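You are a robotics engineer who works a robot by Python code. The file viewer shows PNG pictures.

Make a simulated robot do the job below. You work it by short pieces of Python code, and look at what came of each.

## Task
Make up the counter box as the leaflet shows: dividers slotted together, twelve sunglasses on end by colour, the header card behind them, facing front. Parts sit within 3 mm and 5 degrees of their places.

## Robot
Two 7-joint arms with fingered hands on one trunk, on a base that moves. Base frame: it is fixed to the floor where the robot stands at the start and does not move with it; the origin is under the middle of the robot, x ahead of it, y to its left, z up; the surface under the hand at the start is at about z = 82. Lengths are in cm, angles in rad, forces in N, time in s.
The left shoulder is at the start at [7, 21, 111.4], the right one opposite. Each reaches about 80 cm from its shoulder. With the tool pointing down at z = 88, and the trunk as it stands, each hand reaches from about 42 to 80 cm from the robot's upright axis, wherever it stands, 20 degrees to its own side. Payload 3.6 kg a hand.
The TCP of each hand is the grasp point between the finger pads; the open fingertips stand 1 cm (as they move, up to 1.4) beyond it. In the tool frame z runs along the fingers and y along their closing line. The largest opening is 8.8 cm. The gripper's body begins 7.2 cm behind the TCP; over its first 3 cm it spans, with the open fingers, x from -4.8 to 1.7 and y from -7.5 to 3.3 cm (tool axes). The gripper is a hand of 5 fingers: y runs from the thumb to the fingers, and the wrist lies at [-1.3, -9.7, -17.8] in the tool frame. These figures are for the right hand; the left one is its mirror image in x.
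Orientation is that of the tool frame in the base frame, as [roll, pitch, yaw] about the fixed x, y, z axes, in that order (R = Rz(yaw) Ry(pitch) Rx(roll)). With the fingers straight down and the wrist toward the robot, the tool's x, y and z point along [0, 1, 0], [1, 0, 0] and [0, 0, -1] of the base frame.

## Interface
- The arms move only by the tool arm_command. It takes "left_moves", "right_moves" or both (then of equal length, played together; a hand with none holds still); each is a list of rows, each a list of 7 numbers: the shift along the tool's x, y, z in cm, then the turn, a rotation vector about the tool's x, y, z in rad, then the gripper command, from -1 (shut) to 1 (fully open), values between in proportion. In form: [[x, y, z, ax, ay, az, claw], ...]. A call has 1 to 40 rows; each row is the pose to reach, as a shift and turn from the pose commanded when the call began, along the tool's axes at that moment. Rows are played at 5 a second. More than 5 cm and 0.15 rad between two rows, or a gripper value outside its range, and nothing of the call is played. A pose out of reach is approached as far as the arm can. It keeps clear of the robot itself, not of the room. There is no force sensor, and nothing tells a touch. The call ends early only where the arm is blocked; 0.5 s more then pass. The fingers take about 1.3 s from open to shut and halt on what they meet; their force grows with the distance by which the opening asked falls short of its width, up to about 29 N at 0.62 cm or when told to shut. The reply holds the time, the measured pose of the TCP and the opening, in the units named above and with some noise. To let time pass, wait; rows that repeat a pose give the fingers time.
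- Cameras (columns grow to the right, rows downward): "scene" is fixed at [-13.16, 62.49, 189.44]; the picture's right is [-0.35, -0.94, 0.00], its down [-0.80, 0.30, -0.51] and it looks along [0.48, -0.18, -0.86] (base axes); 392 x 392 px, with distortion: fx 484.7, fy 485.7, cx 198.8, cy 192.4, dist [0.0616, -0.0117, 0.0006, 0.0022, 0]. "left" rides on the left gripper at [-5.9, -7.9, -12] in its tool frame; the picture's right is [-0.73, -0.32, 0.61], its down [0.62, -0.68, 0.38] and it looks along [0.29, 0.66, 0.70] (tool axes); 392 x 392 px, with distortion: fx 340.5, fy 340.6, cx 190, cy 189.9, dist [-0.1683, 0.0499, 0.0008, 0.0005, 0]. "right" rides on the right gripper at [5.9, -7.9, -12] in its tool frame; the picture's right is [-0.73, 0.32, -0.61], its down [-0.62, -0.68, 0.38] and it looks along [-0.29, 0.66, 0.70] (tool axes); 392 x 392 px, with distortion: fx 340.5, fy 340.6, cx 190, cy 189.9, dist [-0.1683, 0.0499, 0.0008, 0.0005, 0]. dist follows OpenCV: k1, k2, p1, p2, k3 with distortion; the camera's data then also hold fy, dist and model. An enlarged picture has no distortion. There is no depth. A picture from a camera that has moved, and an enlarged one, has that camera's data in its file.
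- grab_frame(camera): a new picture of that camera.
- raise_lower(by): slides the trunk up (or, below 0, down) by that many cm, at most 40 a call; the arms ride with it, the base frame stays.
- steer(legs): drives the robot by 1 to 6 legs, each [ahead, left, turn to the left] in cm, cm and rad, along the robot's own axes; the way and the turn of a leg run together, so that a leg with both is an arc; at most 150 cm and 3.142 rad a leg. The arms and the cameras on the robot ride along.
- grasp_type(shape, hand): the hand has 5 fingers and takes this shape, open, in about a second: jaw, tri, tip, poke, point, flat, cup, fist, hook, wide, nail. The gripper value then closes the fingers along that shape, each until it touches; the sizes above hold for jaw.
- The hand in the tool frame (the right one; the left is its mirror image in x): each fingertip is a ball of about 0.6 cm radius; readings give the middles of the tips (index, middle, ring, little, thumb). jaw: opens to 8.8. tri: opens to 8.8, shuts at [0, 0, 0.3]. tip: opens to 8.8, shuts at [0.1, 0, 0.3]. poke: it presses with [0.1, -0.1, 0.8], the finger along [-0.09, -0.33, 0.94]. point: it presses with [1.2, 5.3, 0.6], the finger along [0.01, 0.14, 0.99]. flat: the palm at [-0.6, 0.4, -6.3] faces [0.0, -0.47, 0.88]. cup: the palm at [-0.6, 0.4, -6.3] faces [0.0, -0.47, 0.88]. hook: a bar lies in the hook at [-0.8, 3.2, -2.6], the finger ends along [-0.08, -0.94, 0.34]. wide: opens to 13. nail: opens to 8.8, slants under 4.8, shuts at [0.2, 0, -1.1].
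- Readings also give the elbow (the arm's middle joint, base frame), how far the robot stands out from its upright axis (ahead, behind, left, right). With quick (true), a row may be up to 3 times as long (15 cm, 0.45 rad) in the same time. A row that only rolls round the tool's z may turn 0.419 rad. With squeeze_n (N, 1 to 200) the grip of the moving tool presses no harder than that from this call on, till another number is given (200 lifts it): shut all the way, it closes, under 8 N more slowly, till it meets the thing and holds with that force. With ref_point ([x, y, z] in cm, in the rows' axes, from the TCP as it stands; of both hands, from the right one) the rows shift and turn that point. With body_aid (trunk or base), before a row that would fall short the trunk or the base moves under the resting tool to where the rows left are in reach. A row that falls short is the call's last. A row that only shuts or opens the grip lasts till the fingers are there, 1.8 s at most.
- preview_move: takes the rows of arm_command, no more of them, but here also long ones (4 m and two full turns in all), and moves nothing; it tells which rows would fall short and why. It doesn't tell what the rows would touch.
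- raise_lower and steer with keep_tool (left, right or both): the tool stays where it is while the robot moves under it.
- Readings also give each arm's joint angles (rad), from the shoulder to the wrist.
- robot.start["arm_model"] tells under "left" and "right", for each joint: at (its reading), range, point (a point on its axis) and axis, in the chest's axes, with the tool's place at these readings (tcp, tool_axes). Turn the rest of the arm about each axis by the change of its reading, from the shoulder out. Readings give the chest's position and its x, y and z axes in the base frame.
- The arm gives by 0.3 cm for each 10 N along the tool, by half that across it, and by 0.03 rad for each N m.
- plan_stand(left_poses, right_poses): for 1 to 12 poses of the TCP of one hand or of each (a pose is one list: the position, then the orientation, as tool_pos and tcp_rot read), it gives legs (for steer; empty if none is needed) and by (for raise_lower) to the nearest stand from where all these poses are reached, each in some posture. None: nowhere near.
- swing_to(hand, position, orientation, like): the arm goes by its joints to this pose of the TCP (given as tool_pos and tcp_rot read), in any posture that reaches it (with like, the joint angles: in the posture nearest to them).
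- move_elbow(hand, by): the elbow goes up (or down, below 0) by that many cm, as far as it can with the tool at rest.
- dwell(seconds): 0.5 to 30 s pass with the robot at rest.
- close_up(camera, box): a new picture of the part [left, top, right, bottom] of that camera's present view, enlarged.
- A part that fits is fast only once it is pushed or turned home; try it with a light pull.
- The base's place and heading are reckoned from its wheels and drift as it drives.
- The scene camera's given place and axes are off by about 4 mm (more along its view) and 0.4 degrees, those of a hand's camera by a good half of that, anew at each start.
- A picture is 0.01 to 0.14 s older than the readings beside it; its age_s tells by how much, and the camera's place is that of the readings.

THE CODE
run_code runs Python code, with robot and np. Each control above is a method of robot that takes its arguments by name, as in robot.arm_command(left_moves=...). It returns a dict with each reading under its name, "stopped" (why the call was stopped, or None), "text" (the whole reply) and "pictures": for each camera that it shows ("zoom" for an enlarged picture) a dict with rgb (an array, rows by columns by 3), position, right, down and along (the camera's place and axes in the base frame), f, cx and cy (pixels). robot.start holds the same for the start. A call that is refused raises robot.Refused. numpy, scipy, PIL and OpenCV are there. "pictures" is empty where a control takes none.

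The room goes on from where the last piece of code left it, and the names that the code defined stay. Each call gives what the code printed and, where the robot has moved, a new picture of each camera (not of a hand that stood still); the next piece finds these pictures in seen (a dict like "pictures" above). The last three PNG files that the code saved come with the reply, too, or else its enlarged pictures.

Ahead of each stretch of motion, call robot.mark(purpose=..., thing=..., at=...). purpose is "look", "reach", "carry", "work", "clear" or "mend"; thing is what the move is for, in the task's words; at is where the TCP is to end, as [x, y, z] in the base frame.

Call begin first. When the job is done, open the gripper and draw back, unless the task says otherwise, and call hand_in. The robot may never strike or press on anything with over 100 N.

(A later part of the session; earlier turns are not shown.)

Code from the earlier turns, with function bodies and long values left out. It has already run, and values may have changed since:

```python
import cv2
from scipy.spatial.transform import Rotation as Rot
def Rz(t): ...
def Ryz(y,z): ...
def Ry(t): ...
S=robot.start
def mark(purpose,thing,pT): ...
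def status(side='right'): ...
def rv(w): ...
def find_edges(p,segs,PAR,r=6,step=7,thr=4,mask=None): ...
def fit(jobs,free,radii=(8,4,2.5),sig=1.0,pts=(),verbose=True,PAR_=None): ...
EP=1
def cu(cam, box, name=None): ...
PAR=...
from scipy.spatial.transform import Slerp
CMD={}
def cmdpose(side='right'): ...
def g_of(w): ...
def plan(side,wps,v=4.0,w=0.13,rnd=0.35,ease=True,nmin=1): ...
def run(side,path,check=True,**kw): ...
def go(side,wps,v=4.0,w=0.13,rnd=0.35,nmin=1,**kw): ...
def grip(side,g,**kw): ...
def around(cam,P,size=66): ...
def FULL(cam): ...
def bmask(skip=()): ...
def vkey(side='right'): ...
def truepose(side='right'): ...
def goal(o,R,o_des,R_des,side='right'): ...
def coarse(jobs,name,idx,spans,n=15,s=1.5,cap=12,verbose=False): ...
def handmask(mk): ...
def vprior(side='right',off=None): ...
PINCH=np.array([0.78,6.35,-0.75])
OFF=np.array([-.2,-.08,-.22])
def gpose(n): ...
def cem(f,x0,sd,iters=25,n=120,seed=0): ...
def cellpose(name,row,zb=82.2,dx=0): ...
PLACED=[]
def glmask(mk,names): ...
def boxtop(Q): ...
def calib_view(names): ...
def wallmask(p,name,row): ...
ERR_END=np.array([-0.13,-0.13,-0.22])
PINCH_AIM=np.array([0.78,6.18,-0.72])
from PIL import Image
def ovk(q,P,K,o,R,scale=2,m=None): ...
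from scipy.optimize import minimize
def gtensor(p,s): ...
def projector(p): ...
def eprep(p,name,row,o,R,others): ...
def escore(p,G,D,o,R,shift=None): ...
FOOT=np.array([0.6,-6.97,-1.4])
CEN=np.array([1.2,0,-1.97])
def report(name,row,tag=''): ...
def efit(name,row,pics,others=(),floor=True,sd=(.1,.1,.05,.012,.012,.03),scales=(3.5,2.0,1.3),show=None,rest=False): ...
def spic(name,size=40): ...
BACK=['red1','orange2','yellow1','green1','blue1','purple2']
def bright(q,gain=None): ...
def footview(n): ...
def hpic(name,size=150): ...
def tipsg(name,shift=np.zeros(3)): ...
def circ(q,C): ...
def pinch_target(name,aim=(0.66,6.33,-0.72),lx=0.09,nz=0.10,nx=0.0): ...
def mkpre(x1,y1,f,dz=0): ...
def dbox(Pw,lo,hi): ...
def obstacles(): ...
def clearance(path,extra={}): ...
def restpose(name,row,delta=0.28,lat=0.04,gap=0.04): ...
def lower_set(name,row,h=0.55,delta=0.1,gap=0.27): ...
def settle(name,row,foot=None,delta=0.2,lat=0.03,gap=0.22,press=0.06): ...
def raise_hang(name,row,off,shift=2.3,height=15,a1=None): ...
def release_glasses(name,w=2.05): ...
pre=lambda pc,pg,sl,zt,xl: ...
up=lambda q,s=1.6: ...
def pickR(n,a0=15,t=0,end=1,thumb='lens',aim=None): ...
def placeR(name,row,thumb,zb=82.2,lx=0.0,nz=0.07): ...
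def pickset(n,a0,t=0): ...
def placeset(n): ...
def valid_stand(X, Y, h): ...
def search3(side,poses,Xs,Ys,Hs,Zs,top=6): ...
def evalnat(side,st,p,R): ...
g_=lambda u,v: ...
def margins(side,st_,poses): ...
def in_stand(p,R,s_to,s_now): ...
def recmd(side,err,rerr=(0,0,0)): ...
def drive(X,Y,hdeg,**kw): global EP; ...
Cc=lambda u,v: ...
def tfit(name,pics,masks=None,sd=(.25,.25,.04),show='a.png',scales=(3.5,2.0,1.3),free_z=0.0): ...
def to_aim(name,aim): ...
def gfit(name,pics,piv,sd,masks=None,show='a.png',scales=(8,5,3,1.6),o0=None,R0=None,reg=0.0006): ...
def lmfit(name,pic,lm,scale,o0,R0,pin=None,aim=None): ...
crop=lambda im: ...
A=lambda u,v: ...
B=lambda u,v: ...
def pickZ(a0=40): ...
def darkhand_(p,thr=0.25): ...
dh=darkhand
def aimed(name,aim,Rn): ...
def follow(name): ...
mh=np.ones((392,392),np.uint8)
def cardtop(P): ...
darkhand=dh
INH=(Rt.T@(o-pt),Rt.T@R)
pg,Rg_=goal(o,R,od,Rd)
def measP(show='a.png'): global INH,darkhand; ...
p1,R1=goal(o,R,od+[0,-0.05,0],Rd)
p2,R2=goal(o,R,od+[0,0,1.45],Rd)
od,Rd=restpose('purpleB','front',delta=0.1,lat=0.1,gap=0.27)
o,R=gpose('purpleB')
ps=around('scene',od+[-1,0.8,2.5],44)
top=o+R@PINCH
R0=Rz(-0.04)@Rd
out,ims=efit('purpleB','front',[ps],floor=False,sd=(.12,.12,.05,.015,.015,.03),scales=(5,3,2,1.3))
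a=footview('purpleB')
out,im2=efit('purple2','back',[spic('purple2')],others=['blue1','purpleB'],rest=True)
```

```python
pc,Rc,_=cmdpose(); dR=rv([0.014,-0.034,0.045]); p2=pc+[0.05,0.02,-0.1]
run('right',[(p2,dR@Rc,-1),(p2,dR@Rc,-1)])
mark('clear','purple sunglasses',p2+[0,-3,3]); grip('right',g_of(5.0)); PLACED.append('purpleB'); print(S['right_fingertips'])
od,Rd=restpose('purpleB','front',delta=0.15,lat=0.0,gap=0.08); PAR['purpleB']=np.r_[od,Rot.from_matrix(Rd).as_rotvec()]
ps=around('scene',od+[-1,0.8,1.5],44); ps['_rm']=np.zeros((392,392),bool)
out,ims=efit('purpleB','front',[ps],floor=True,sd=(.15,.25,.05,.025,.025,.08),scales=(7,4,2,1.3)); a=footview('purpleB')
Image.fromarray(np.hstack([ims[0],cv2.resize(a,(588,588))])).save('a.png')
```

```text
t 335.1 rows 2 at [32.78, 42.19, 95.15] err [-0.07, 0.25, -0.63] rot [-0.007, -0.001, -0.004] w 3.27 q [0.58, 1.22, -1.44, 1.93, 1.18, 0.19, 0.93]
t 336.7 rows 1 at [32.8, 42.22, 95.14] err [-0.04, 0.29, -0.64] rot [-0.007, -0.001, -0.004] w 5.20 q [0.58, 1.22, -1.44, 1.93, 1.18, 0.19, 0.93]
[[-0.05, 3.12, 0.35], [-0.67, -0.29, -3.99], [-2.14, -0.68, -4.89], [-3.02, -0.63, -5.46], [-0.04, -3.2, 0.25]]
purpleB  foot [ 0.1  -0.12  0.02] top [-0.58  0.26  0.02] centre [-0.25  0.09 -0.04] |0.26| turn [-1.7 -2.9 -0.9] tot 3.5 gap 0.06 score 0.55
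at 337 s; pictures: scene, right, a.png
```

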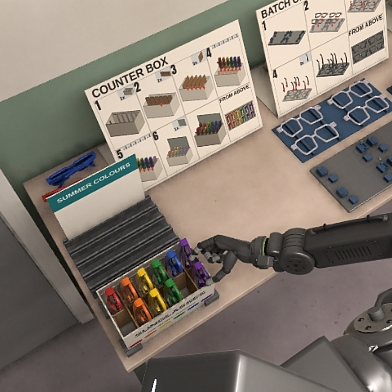

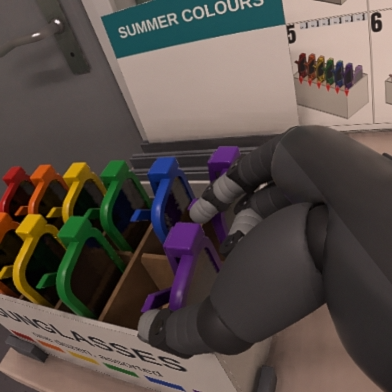

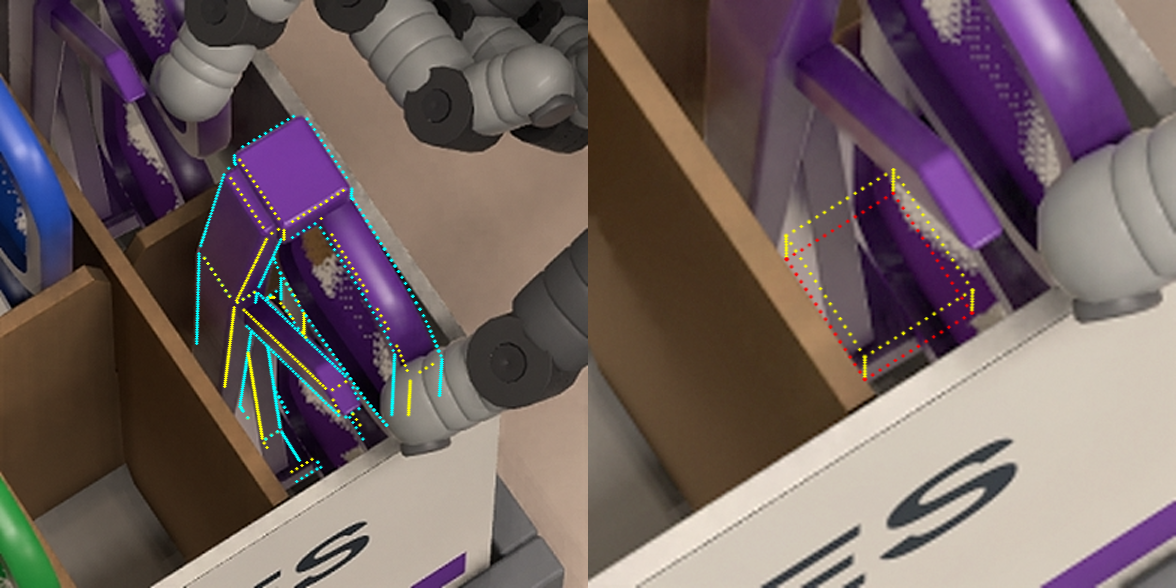

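```python
pc,Rc,g=cmdpose(); Rup=Ryz([1,0,0],[0,0.25,-1]); sl=Slerp([0,1],Rot.from_matrix([Rc,Rup]))
go('right',[(pc+[-0.15,0,1.4],None,None),(pc+[-0.2,0,3.5],sl(0.15).as_matrix(),None),(pc+[0.5,1.0,7.5],sl(0.6).as_matrix(),None)],v=[0.5,1.3,2],w=0.12)
FRONT=['orange1','yellow2','green2','purpleB']
def check(names,row,show=None,size=40):
    IM=[]
    for n in names:
        o=gpose(n)[0]; oth=[m for m in PLACED if m!=n and -1<gpose(m)[0][1]-o[1]<4.5 and gpose(m)[0][0]<o[0]+1]
        out,ims=efit(n,row,[spic(n,size)],others=oth,rest=(row=='back')); IM+=ims
    if show:
        while len(IM)%3: IM.append(np.zeros_like(IM[0]))
        Image.fromarray(np.vstack([np.hstack(IM[i:i+3]) for i in range(0,len(IM),3)])).save(show)
check(BACK,'back','a.png'); check(FRONT,'front','b.png')
```

```text
t 339.1 rows 9 at [33.33, 43.18, 102.63] err [-0.02, 0.24, -0.65] rot [-0.005, -0.0, -0.001] w 5.20 q [0.09, 1.06, -0.52, 2.34, 0.66, -0.87, 1.16]
red1     foot [0.18 0.1  0.  ] top [-0.8   0.13  0.01] centre [-0.33  0.11 -0.06] |0.35| turn [-0.2 -4.2  0.5] tot 4.2 gap -0.01 score 0.57
orange2  foot [0.37 0.07 0.  ] top [-0.8   0.08  0.01] centre [-0.24  0.07 -0.07] |0.26| turn [-0.1 -5.   0. ] tot 5.0 gap 0.05 score 0.59
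yellow1  foot [0.29 0.02 0.  ] top [-0.79  0.04  0.01] centre [-0.27  0.04 -0.07] |0.28| turn [-0.1 -4.6 -0.2] tot 4.6 gap 0.02 score 0.58
green1   foot [0.25 0.11 0.  ] top [-0.81  0.18  0.01] centre [-0.28  0.17 -0.07] |0.34| turn [-0.3 -4.6 -1.8] tot 4.9 gap -0.02 score 0.56
blue1    foot [ 0.1  -0.01  0.01] top [-0.73  0.11  0.02] centre [-0.33  0.05 -0.05] |0.33| turn [-0.5 -3.6 -0.3] tot 3.6 gap 0.00 score 0.52
purple2  foot [ 0.28 -0.05  0.01] top [-0.73  0.16  0.02] centre [-0.19  0.14 -0.07] |0.25| turn [-1.  -4.5 -5.2] tot 6.9 gap 0.02 score 0.52
orange1  foot [0.46 0.02 0.  ] top [-0.6   0.06  0.01] centre [-0.11  0.02 -0.07] |0.13| turn [-0.2 -4.5  1.3] tot 4.7 gap 0.15 score 0.65
yellow2  foot [0.2  0.08 0.  ] top [-0.58  0.11  0.02] centre [-0.22  0.08 -0.04] |0.23| turn [-0.1 -3.3  1.1] tot 3.5 gap 0.10 score 0.63
green2   foot [ 0.1 -0.1  0. ] top [-0.53 -0.02  0.02] centre [-0.24 -0.07 -0.03] |0.25| turn [-0.3 -2.7  1. ] tot 2.9 gap 0.10 score 0.56
purpleB  foot [ 0.06 -0.12  0.02] top [-0.55  0.25  0.02] centre [-0.25  0.09 -0.04] |0.27| turn [-1.6 -2.7 -0.9] tot 3.2 gap 0.06 score 0.52
at 339 s; pictures: scene, right, a.png, b.png
```

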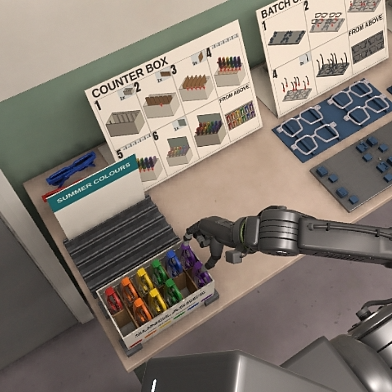

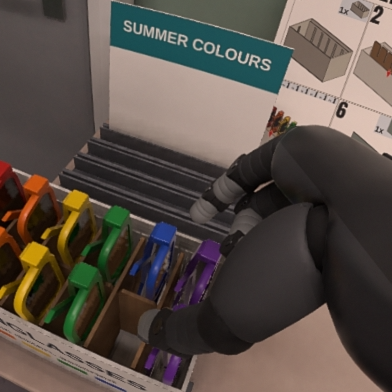

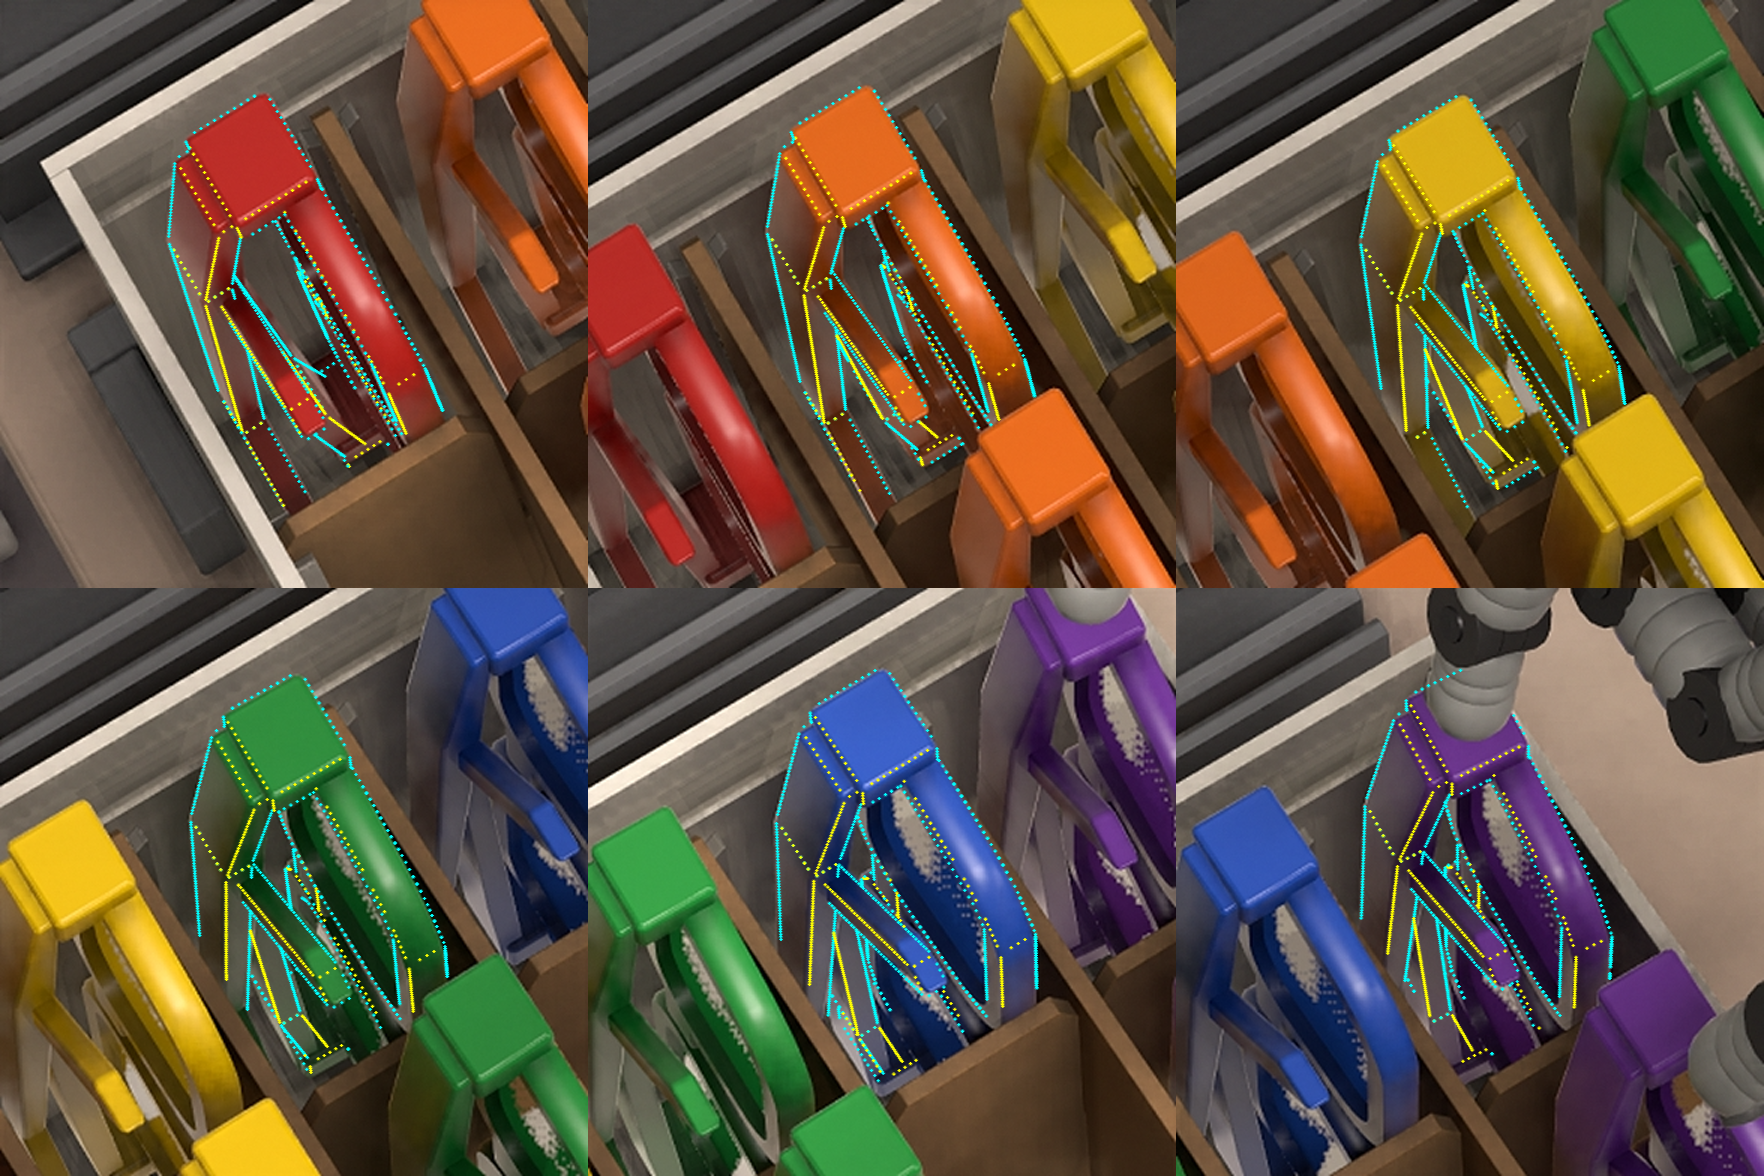

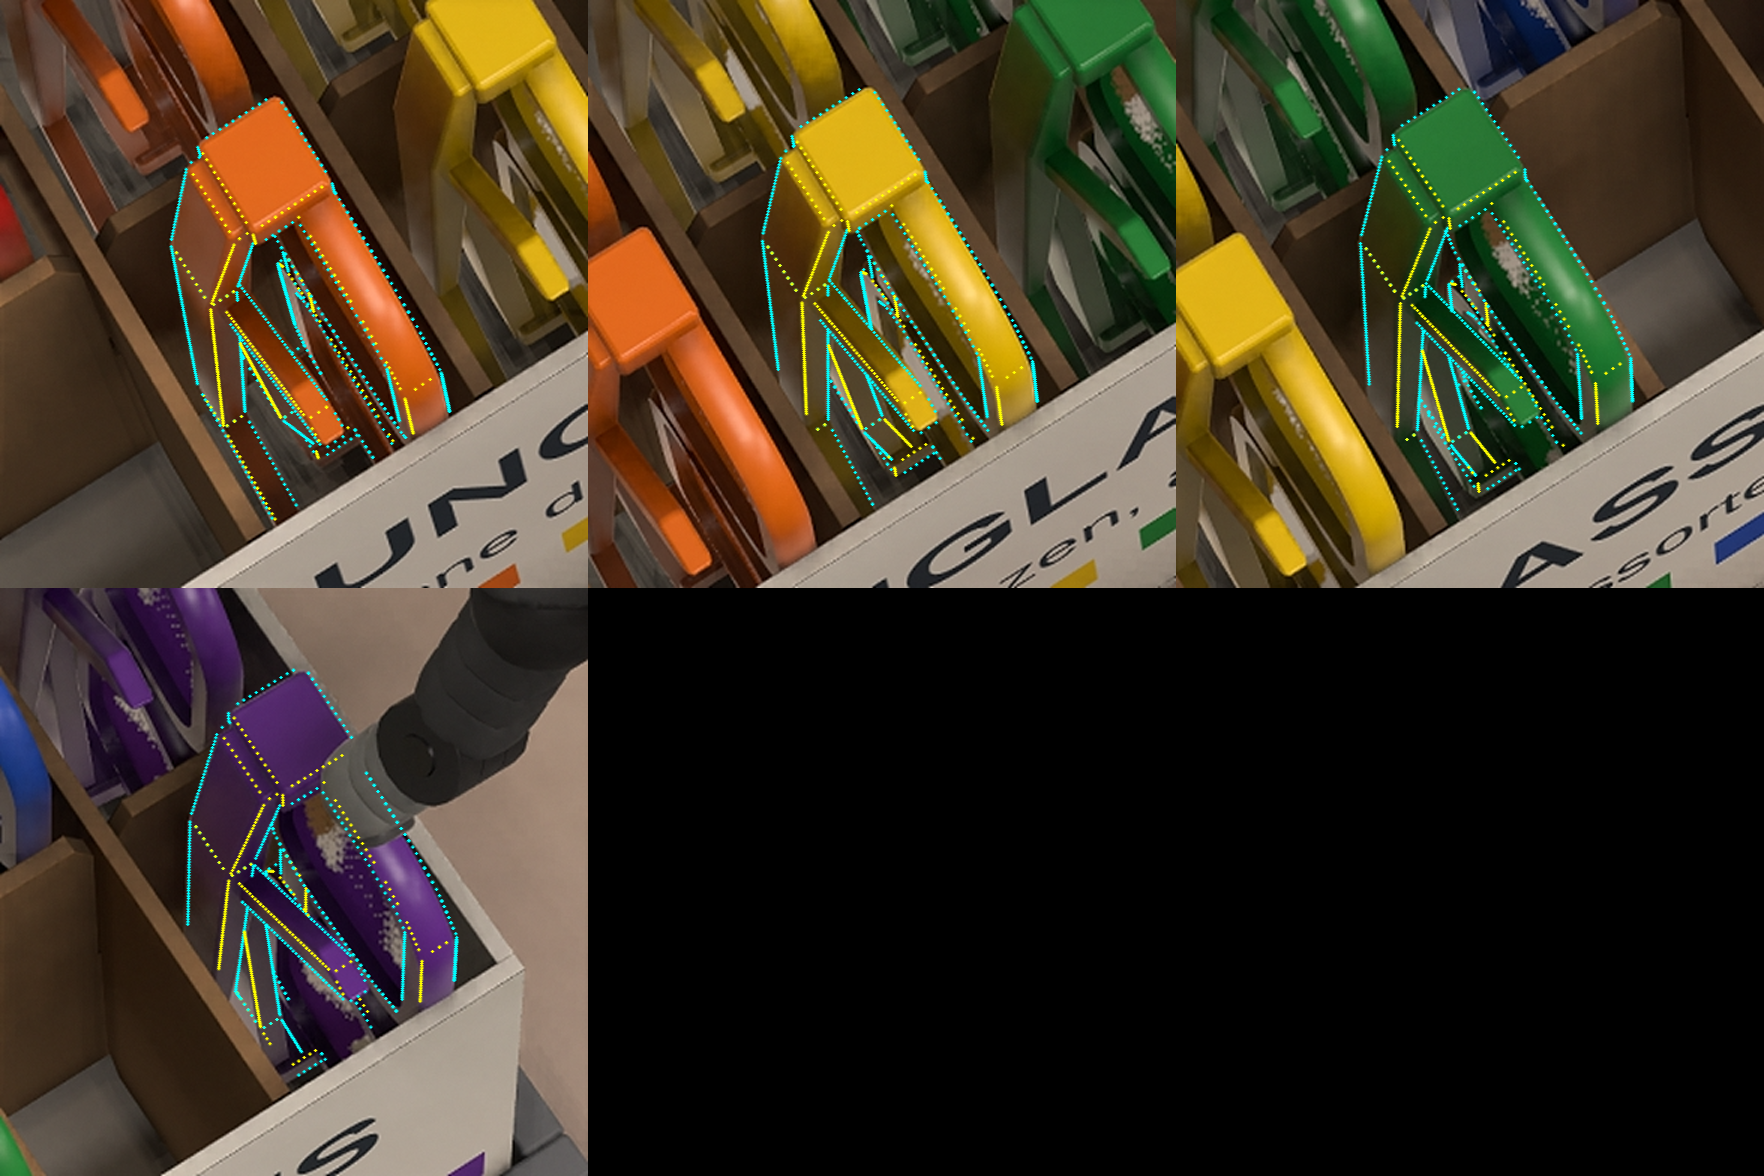

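```python
pT,R_pin=pinch_target('purple2',aim=(0.72,6.25,-0.72),lx=0.08,nz=0.09,nx=-0.03); pg=pT-np.array([-0.1,0.0,-0.45]); pc,Rc,g=cmdpose()
mark('mend','purple sunglasses',pg); sl=Slerp([0,1],Rot.from_matrix([Rc,R_pin]))
path=plan('right',[(pg+[-0.5,0,4.0],sl(0.85).as_matrix(),None),(pg+[0,0,1.75],R_pin,None)],v=[2,1.2],w=0.145); path=[(a,b,g_of(2.05)) for a,b,_ in path]; run('right',path)
PAR[vkey()]=vprior(); calib_view(PLACED)
out,ims=efit('purple2','back',[spic('purple2'),hpic('purple2')],others=['blue1','purpleB'],show='a.png',rest=True); tipsg('purple2')
```

```text
t 342.1 rows 13 at [38.81, 42.51, 97.37] err [-0.07, 0.27, -0.51] rot [0.002, -0.005, -0.001] w 1.97 q [0.66, 0.85, -0.88, 1.69, 1.61, -1.13, -1.02]
  view [-0.057, 0.183, 0.009, 0.002, 0.0, 0.001] 1
purple2  foot [ 0.17 -0.03  0.01] top [-0.72  0.13  0.02] centre [-0.23  0.15 -0.06] |0.28| turn [-0.8 -3.9 -6.1] tot 7.3 gap -0.02 score 0.49 view [-0.05 -0.05  0.15]
  tips [[2.46, 8.46, -0.84], [-0.82, 8.13, -0.72]] normal in tool [-0.046, 0.995, 0.09] long in tool [0.066, 0.093, -0.993]
at 342 s; pictures: scene, right, a.png
```

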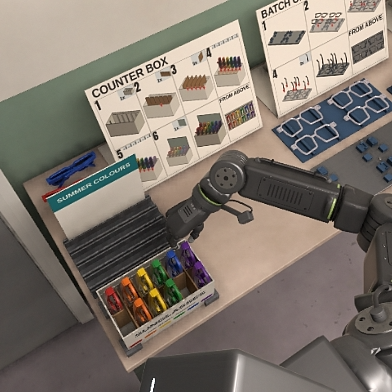

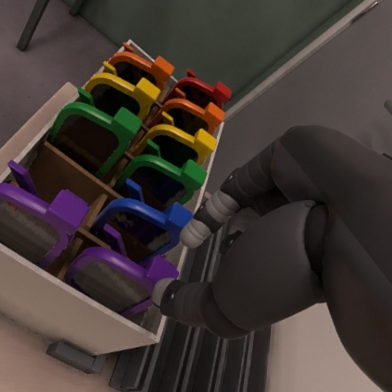

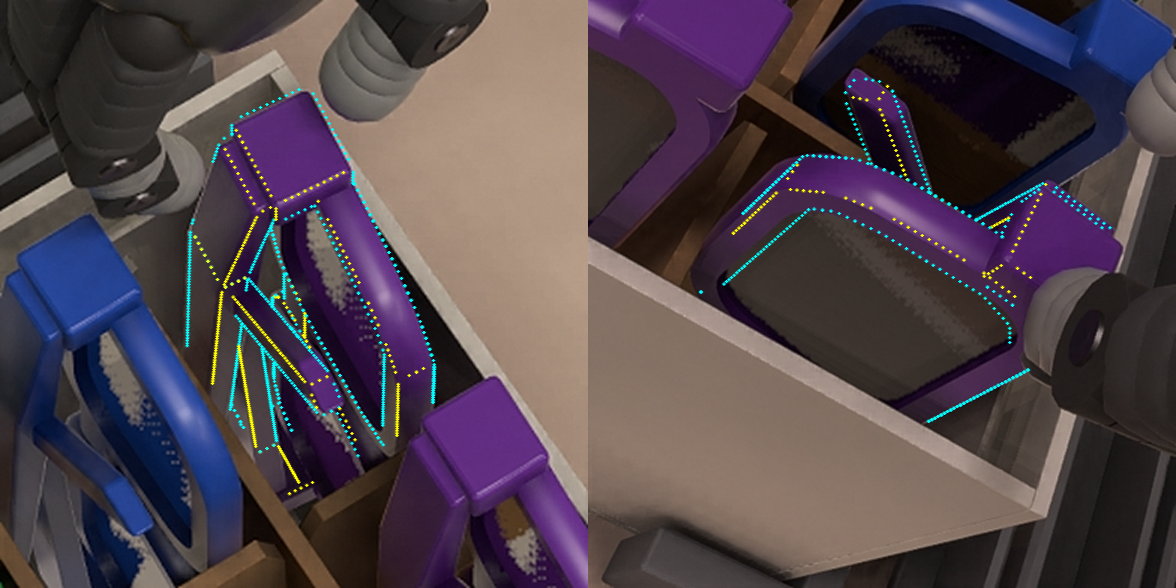

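```python
import inspect
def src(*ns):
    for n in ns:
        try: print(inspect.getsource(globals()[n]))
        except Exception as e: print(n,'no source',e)
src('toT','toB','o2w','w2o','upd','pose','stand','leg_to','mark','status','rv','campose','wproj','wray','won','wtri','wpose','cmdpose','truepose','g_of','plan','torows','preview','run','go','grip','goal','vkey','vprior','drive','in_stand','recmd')
```

```text
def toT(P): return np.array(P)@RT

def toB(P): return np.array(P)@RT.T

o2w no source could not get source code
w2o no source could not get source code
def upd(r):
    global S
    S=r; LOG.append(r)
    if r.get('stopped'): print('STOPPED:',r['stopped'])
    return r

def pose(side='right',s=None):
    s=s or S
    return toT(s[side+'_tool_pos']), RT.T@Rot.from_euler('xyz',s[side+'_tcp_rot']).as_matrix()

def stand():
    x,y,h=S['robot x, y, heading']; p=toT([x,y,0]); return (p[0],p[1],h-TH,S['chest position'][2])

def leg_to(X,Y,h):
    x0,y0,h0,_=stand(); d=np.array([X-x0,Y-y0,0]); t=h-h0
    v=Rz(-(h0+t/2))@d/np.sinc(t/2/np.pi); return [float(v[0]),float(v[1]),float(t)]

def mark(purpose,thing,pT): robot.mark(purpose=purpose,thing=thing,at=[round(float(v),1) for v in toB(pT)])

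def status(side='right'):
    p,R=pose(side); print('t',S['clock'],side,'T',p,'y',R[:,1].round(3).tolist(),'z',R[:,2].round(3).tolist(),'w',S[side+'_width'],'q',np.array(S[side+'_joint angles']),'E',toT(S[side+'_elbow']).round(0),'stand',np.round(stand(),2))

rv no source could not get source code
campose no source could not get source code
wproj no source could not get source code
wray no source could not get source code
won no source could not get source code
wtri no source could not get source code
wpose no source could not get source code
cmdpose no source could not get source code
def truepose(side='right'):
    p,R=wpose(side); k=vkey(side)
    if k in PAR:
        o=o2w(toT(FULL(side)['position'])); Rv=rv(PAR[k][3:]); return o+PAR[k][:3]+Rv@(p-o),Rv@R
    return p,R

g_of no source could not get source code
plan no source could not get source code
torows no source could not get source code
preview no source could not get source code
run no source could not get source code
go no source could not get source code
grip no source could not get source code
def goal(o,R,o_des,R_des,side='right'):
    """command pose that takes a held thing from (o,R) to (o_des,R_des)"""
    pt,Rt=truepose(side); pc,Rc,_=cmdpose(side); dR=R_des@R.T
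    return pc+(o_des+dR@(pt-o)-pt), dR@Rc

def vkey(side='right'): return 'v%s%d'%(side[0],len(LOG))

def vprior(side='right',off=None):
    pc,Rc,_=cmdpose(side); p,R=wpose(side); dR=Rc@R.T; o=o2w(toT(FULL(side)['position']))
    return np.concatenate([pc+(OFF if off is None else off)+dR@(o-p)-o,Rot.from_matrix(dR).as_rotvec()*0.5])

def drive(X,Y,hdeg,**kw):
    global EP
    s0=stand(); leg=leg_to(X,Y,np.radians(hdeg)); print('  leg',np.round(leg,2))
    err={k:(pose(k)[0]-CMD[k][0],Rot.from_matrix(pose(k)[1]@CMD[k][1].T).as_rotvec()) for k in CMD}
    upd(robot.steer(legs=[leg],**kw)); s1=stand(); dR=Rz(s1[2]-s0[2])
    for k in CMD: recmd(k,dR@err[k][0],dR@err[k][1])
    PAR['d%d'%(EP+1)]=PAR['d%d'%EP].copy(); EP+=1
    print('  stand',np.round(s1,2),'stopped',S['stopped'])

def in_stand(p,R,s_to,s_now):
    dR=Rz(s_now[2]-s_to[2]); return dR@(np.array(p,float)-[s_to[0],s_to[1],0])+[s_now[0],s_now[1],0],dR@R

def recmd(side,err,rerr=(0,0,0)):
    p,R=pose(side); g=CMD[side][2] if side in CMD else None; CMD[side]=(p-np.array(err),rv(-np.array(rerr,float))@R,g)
at 342 s; pictures: none, as the robot has not moved
```

```python
status('right'); status('left'); print('EP',EP,'CMD',{k:(v[0].round(2),v[2]) for k,v in CMD.items()},'OFF',OFF,'ERR_END',ERR_END,'PINCH',PINCH,'PINCH_AIM',PINCH_AIM,'FOOT',FOOT,'CEN',CEN)
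report('purple2','back'); tipsg('purple2')
a=FULL('scene'); b=FULL('right'); 
Image.fromarray(np.hstack([up(a,2),up(b,2)])).save('a.png')
Image.fromarray(np.hstack([up(bright(spic('purple2')),2),up(bright(hpic('purple2')),2)])).save('b.png')
```

```text
t 342.1 right T [38.63 43.02 97.55] y [0.064, 0.995, 0.08] z [0.01, 0.079, -0.997] w 1.97 q [ 0.67  0.85 -0.89  1.69  1.61 -1.13 -1.02] E [ 14.  16. 116.] stand [ -7.61  59.32  -0.01 132.38]
t 342.1 left T [ 27.26 104.15 139.01] y [1.0, -0.013, -0.002] z [-0.002, -0.001, -1.0] w 8.78 q [ 0.9   2.   -0.29  1.91  1.96 -1.42  0.19] E [ -8. 109. 142.] stand [ -7.61  59.32  -0.01 132.38]
EP 3 CMD {'right': (array([38.7 , 42.75, 98.06]), -0.5340909090909092)} OFF [-0.2  -0.08 -0.22] ERR_END [-0.13 -0.13 -0.22] PINCH [ 0.78  6.35 -0.75] PINCH_AIM [ 0.78  6.18 -0.72] FOOT [ 0.6  -6.97 -1.4 ] CEN [ 1.2   0.   -1.97]
purple2  foot [ 0.17 -0.03  0.01] top [-0.72  0.13  0.02] centre [-0.23  0.15 -0.06] |0.28| turn [-0.8 -3.9 -6.1] tot 7.3 gap -0.02 
  tips [[2.46, 8.46, -0.84], [-0.82, 8.13, -0.72]] normal in tool [-0.046, 0.995, 0.09] long in tool [0.066, 0.093, -0.993]
at 342 s; pictures: a.png, b.png
```

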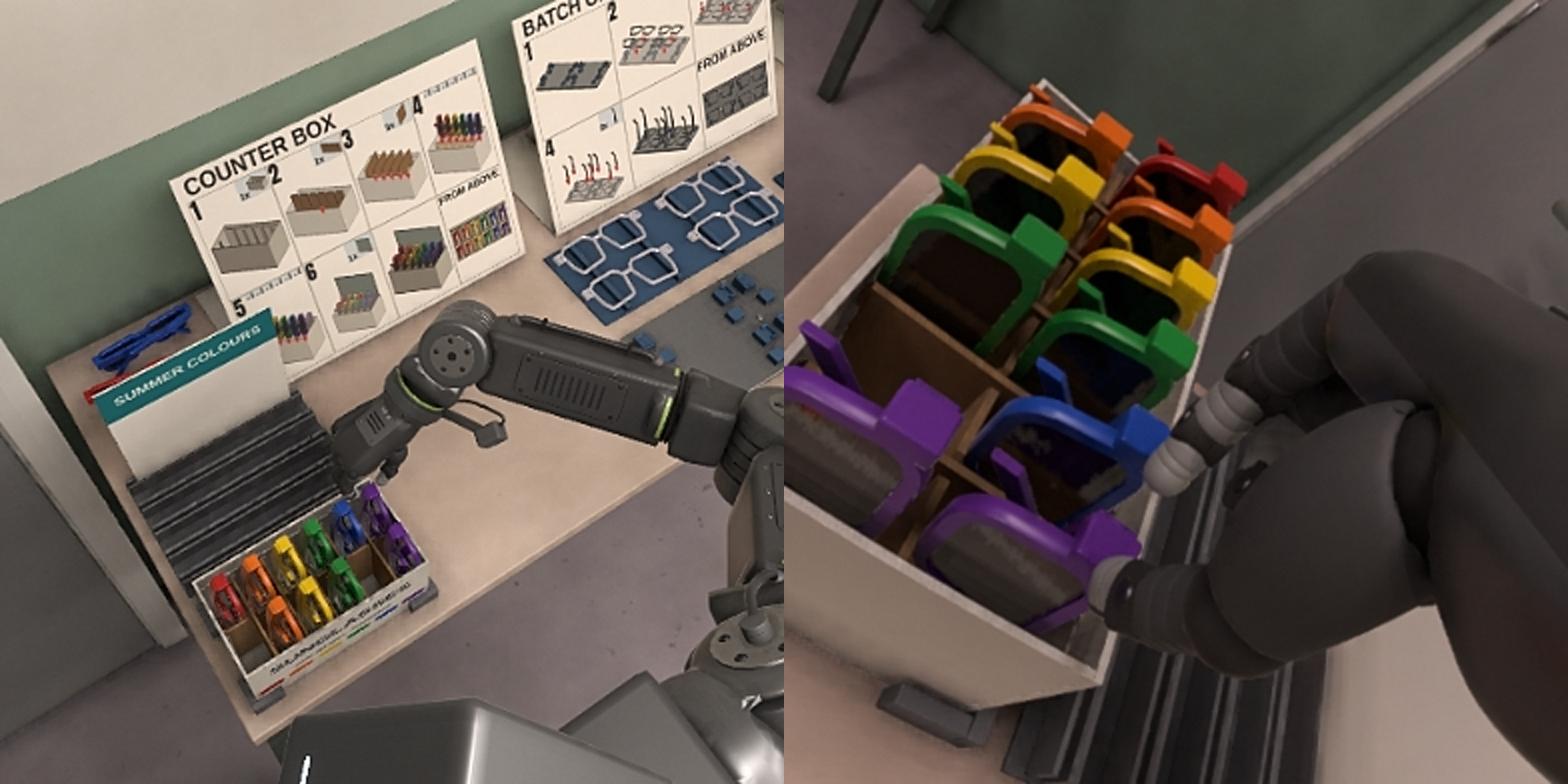

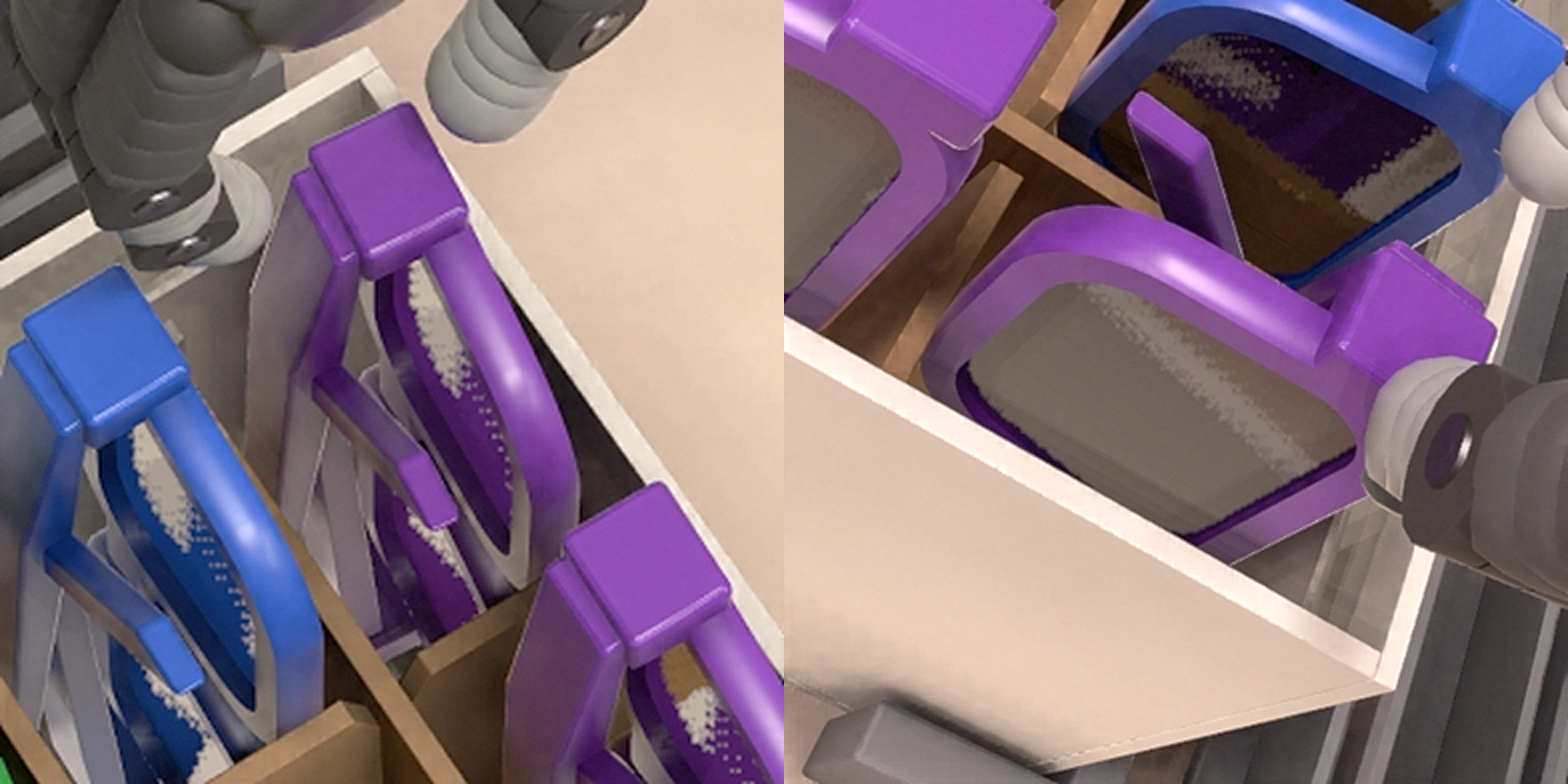

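```python
shift=np.array([-0.05,-0.05,0.15])
pt,Rt=truepose(); pc,Rc,g=cmdpose(); o,R=gpose('purple2')
mid=np.array(S['right_fingertips'])[[0,4]].mean(0)@Rt.T+pt-shift
d=o+R@np.array([0.72,6.25,-0.72])-mid; print(d.round(2))
mark('mend','purple sunglasses in the back row',pc+d)
run('right',[(pc+d*[0.8,0.9,0.45],Rc,g),(pc+d*[1,1,0.85],Rc,g),(pc+d,Rc,g)])
PAR[vkey()]=vprior(); calib_view(list(set(PLACED)))
out,ims=efit('purple2','back',[spic('purple2'),hpic('purple2')],others=['blue1','purpleB'],floor=True,sd=(.1,.1,.1,.012,.012,.03),show='a.png'); tipsg('purple2')
```

```text
[ 0.13 -0.19 -1.89]
t 343.0 rows 3 at [38.92, 42.31, 95.49] err [-0.1, 0.26, -0.5] rot [0.001, -0.003, -0.003] w 1.97 q [0.64, 0.83, -0.89, 1.64, 1.61, -1.11, -1.06]
  view [0.088, -0.089, 0.006, -0.001, -0.001, -0.001] 1
purple2  foot [-0.09  0.04  0.  ] top [-0.67  0.11  0.02] centre [-0.33  0.17 -0.03] |0.38| turn [-0.4 -2.6 -6.1] tot 6.6 gap -0.07 score 0.49 view [ 0.13 -0.29  0.02]
  tips [[2.02, 6.52, -0.65], [-1.27, 6.21, -0.53]] normal in tool [-0.043, 0.996, 0.082] long in tool [0.042, 0.084, -0.996]
at 343 s; pictures: scene, right, a.png
```

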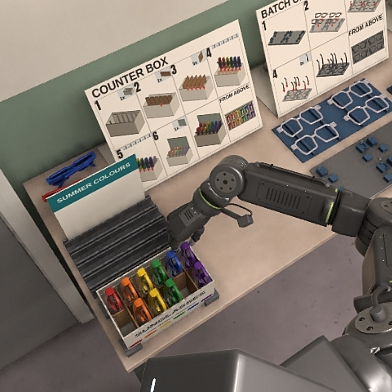

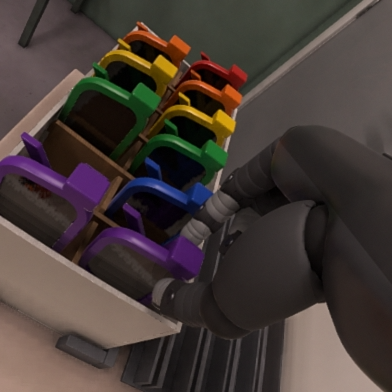

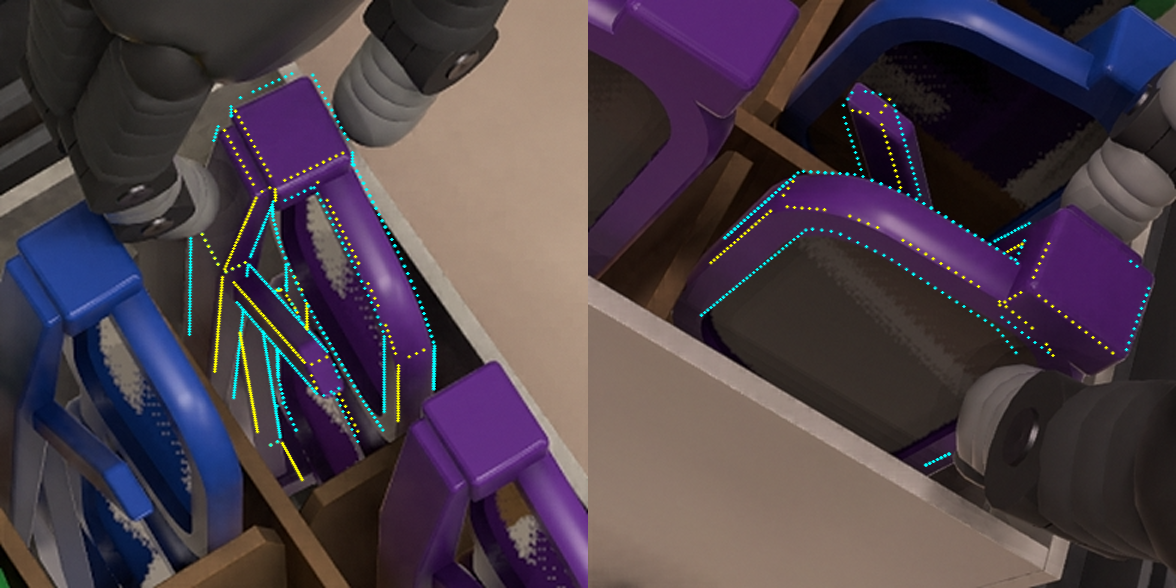

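```python
for i in range(2):
    out,ims=efit('purple2','back',[spic('purple2')],others=['blue1','purpleB'],floor=True,sd=(.2,.2,.1,.02,.02,.08),scales=(6,3.5,2,1.3))
out,ims=efit('purple2','back',[spic('purple2'),hpic('purple2')],others=['blue1','purpleB'],floor=True,sd=(.1,.1,.1,.012,.012,.03),show='a.png'); tipsg('purple2')
Image.fromarray(np.hstack([up(bright(spic('purple2')),2),up(bright(hpic('purple2')),2)])).save('b.png')
```

```text
purple2  foot [ 0.16 -0.03  0.01] top [-0.75  0.14  0.02] centre [-0.26  0.15 -0.06] |0.30| turn [-0.8 -4.  -6. ] tot 7.2 gap -0.04 score 0.53
purple2  foot [ 0.16 -0.03  0.01] top [-0.75  0.14  0.02] centre [-0.26  0.15 -0.06] |0.30| turn [-0.8 -4.  -5.9] tot 7.2 gap -0.04 score 0.54
purple2  foot [-0.08  0.01  0.01] top [-0.68  0.13  0.02] centre [-0.33  0.16 -0.03] |0.37| turn [-0.7 -2.7 -5.8] tot 6.4 gap -0.07 score 0.50 view [ 0.12 -0.31  0.02]
  tips [[1.99, 6.52, -0.63], [-1.29, 6.2, -0.53]] normal in tool [-0.038, 0.995, 0.087] long in tool [0.043, 0.088, -0.995]
at 343 s; pictures: a.png, b.png
```

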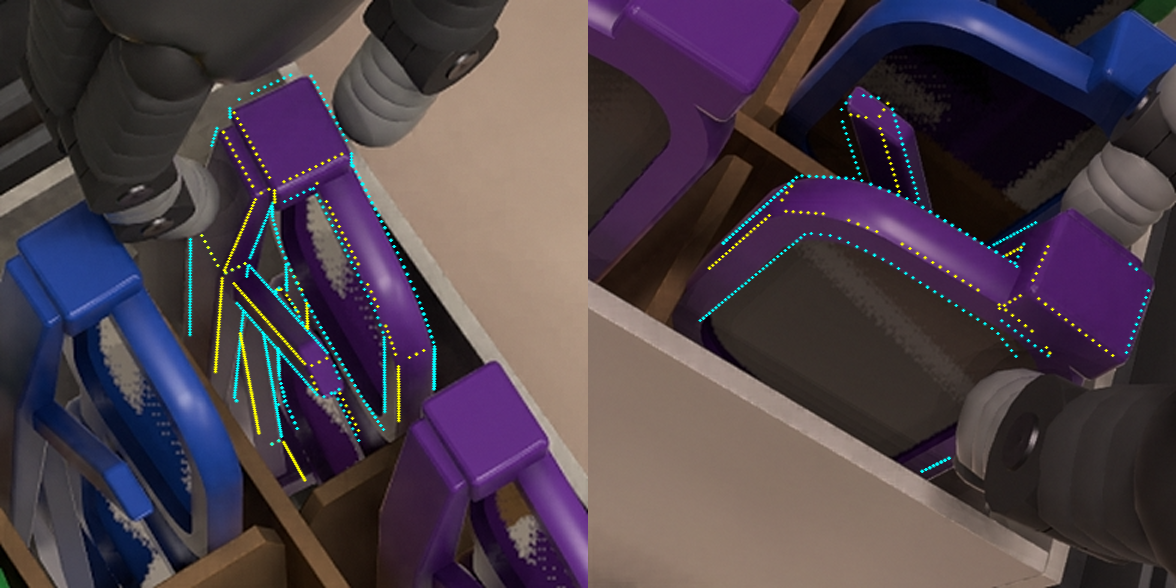

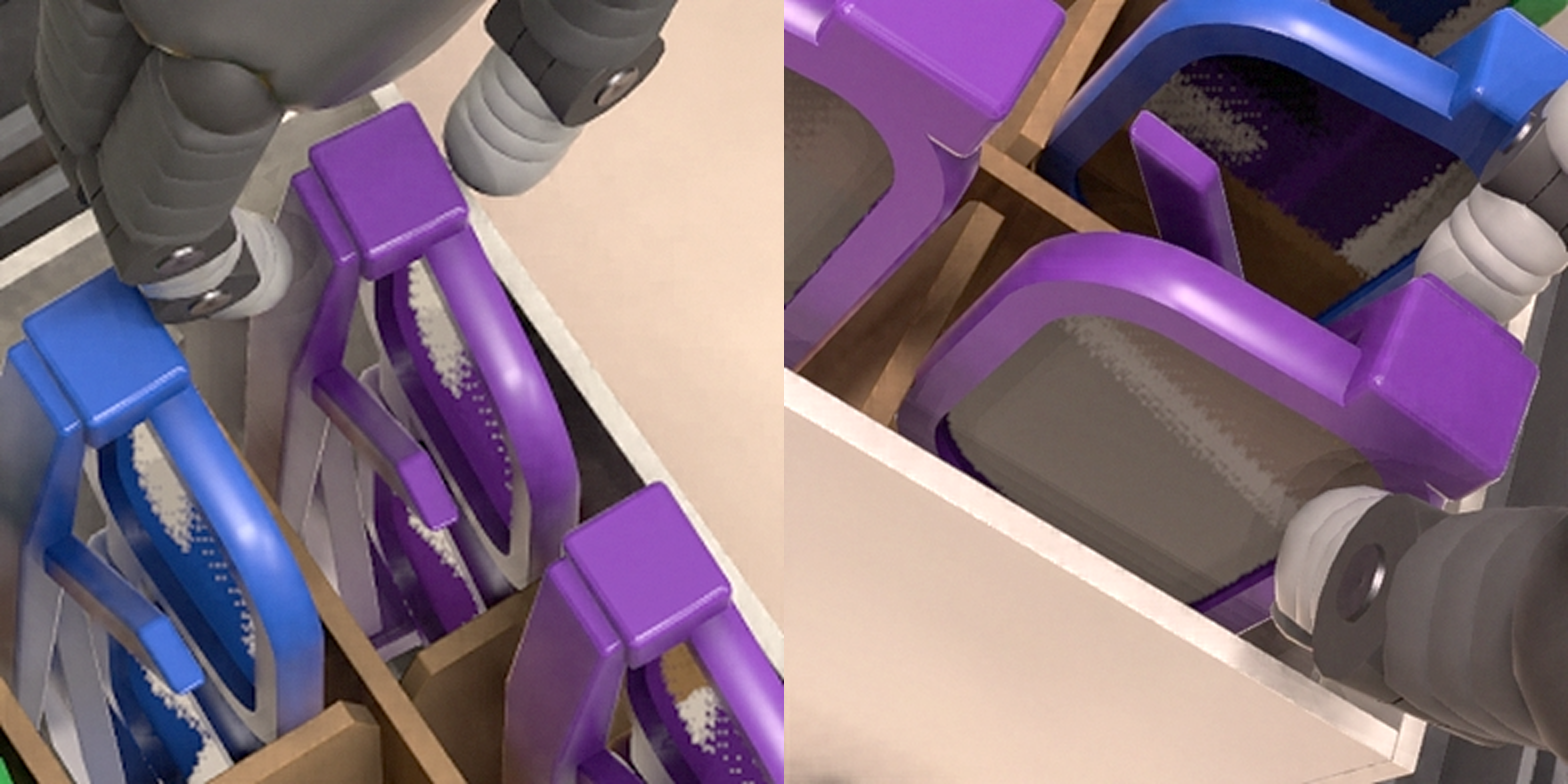

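```python
out,ims=efit('purple2','back',[spic('purple2')],others=['blue1','purpleB'],floor=True,sd=(.2,.2,.1,.02,.02,.08),scales=(6,3.5,2,1.3))
def viewfit(names,rows,pics,side='right',sd=(.25,.25,.2,.004,.004,.004),scales=(6,3.5,2,1.3),show='a.png',x0=None):
    """fit the hand camera's place against pairs whose poses are known"""
    V=vkey(side); v0=PAR[V].copy() if x0 is None else x0; sd=np.array(sd); x=np.zeros(6)
    for k,s in enumerate(scales):
        PAR[V]=v0+x; jobs=[]
        for p in pics:
            G=gtensor(p,s)
            for n,row in zip(names,rows):
                o,R=gpose(n); D=eprep(p,n,row,o,R,[m for m in names if m!=n])
                if len(D[0])>15: jobs.append((p,G,D,o,R))
        def cost(x):
            PAR[V]=v0+x; return 0.0006*((x/sd)**2).sum()-sum(escore(*j) for j in jobs)
        if k==0: x,c=cem(cost,x,sd,10)
        r=minimize(lambda u:cost(u*sd),x/sd,method='BFGS',options=dict(eps=0.03,maxiter=30)); x=r.x*sd; c=r.fun
    PAR[V]=v0+x; print('  view',x.round(3),'score %.2f'%(-c/len(jobs)),len(jobs))
    if show:
        ims=[]
        for p in pics:
            js=[j for j in jobs if j[0] is p]
            P=np.vstack([j[2][0]@j[4].T+j[3] for j in js]); K=np.concatenate([j[2][3] for j in js]); ims.append(ovk(bright(p),P,K,np.zeros(3),np.eye(3),2))
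        Image.fromarray(np.hstack(ims)).save(show)
PAR[vkey()]=vprior()
viewfit(['purple2','purpleB','blue1'],['back','front','back'],[hpic('purple2',150),hpic('purpleB',130)])
tipsg('purple2'); print(truepose()[0]-cmdpose()[0])
```

```text
purple2  foot [ 0.15 -0.03  0.01] top [-0.72  0.15  0.02] centre [-0.25  0.15 -0.05] |0.30| turn [-0.8 -3.8 -5.5] tot 6.8 gap -0.03 score 0.54
  view [-0.21  0.31  0.07 -0.01 -0.01 -0.01] score 0.43 6
  tips [[2.22, 6.54, -0.76], [-1.07, 6.25, -0.69]] normal in tool [-0.028, 0.996, 0.079] long in tool [0.056, 0.08, -0.995]
[-0.23  0.06 -0.18]
at 343 s; pictures: a.png
```

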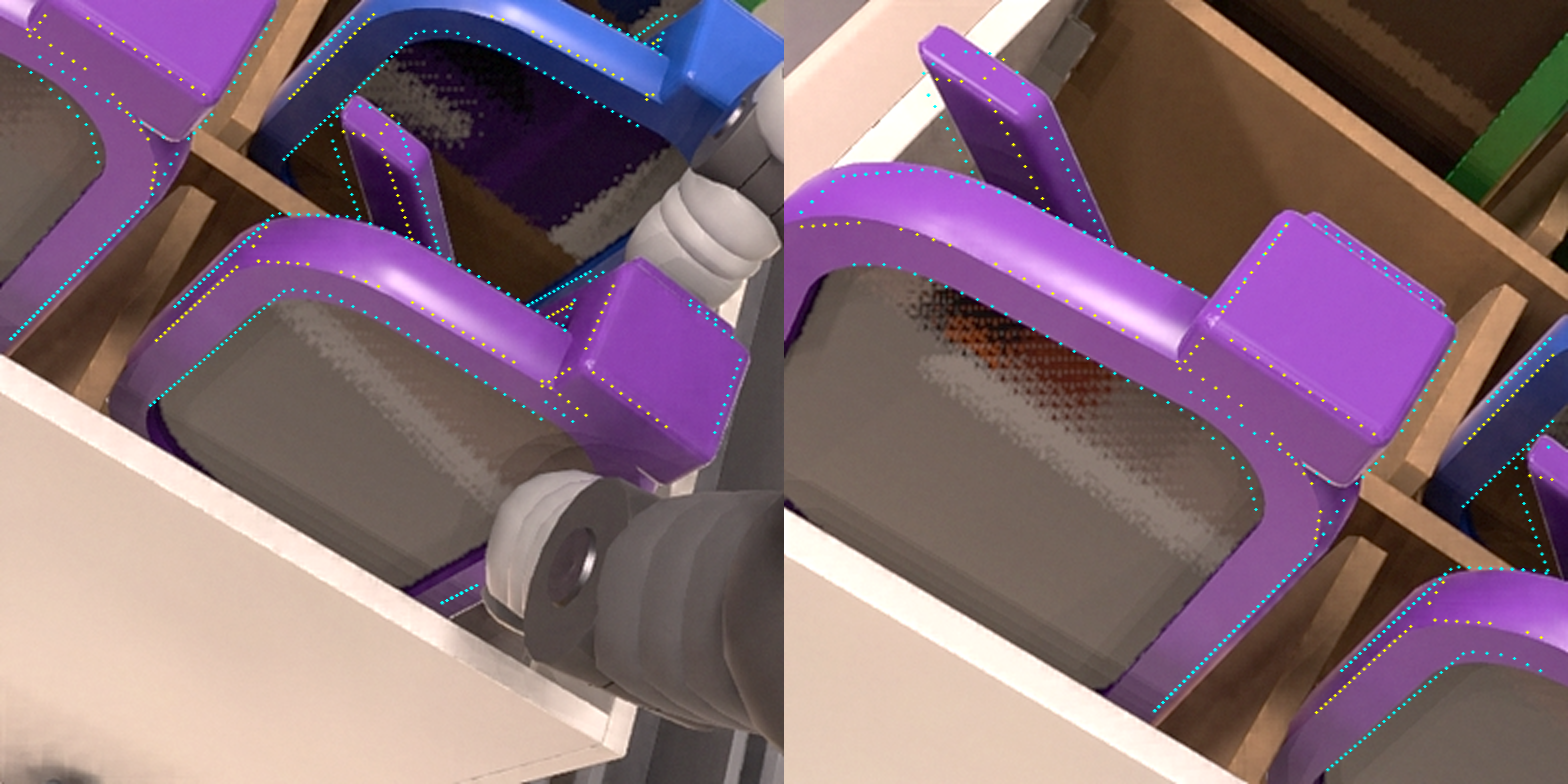

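```python
grip('right',-1,squeeze_n=9)
out,ims=efit('purple2','back',[spic('purple2')],others=['blue1','purpleB'],floor=True,sd=(.2,.2,.1,.02,.02,.06),scales=(6,3.5,2,1.3),show='b.png')
PAR[vkey()]=vprior()
viewfit(['purple2','purpleB','blue1'],['back','front','back'],[hpic('purple2',150),hpic('purpleB',130)])
tipsg('purple2'); print(truepose()[0]-cmdpose()[0])
```

```text
t 344.2 rows 1 at [38.92, 42.3, 95.49] err [-0.1, 0.25, -0.5] rot [0.001, -0.003, -0.003] w 1.30 q [0.64, 0.83, -0.89, 1.65, 1.61, -1.11, -1.06]
purple2  foot [ 0.48 -0.01  0.  ] top [-0.73  0.04  0.01] centre [-0.12  0.05 -0.08] |0.16| turn [-0.2 -5.3 -2.5] tot 5.8 gap 0.10 score 0.54
  view [-0.17  0.24  0.06 -0.01 -0.   -0.01] score 0.44 6
  tips [[1.8, 6.37, -0.56], [-0.62, 6.37, -0.67]] normal in tool [0.029, 0.997, 0.073] long in tool [0.085, 0.071, -0.994]
[-0.22  0.03 -0.17]
at 344 s; pictures: scene, right, b.png, a.png
```

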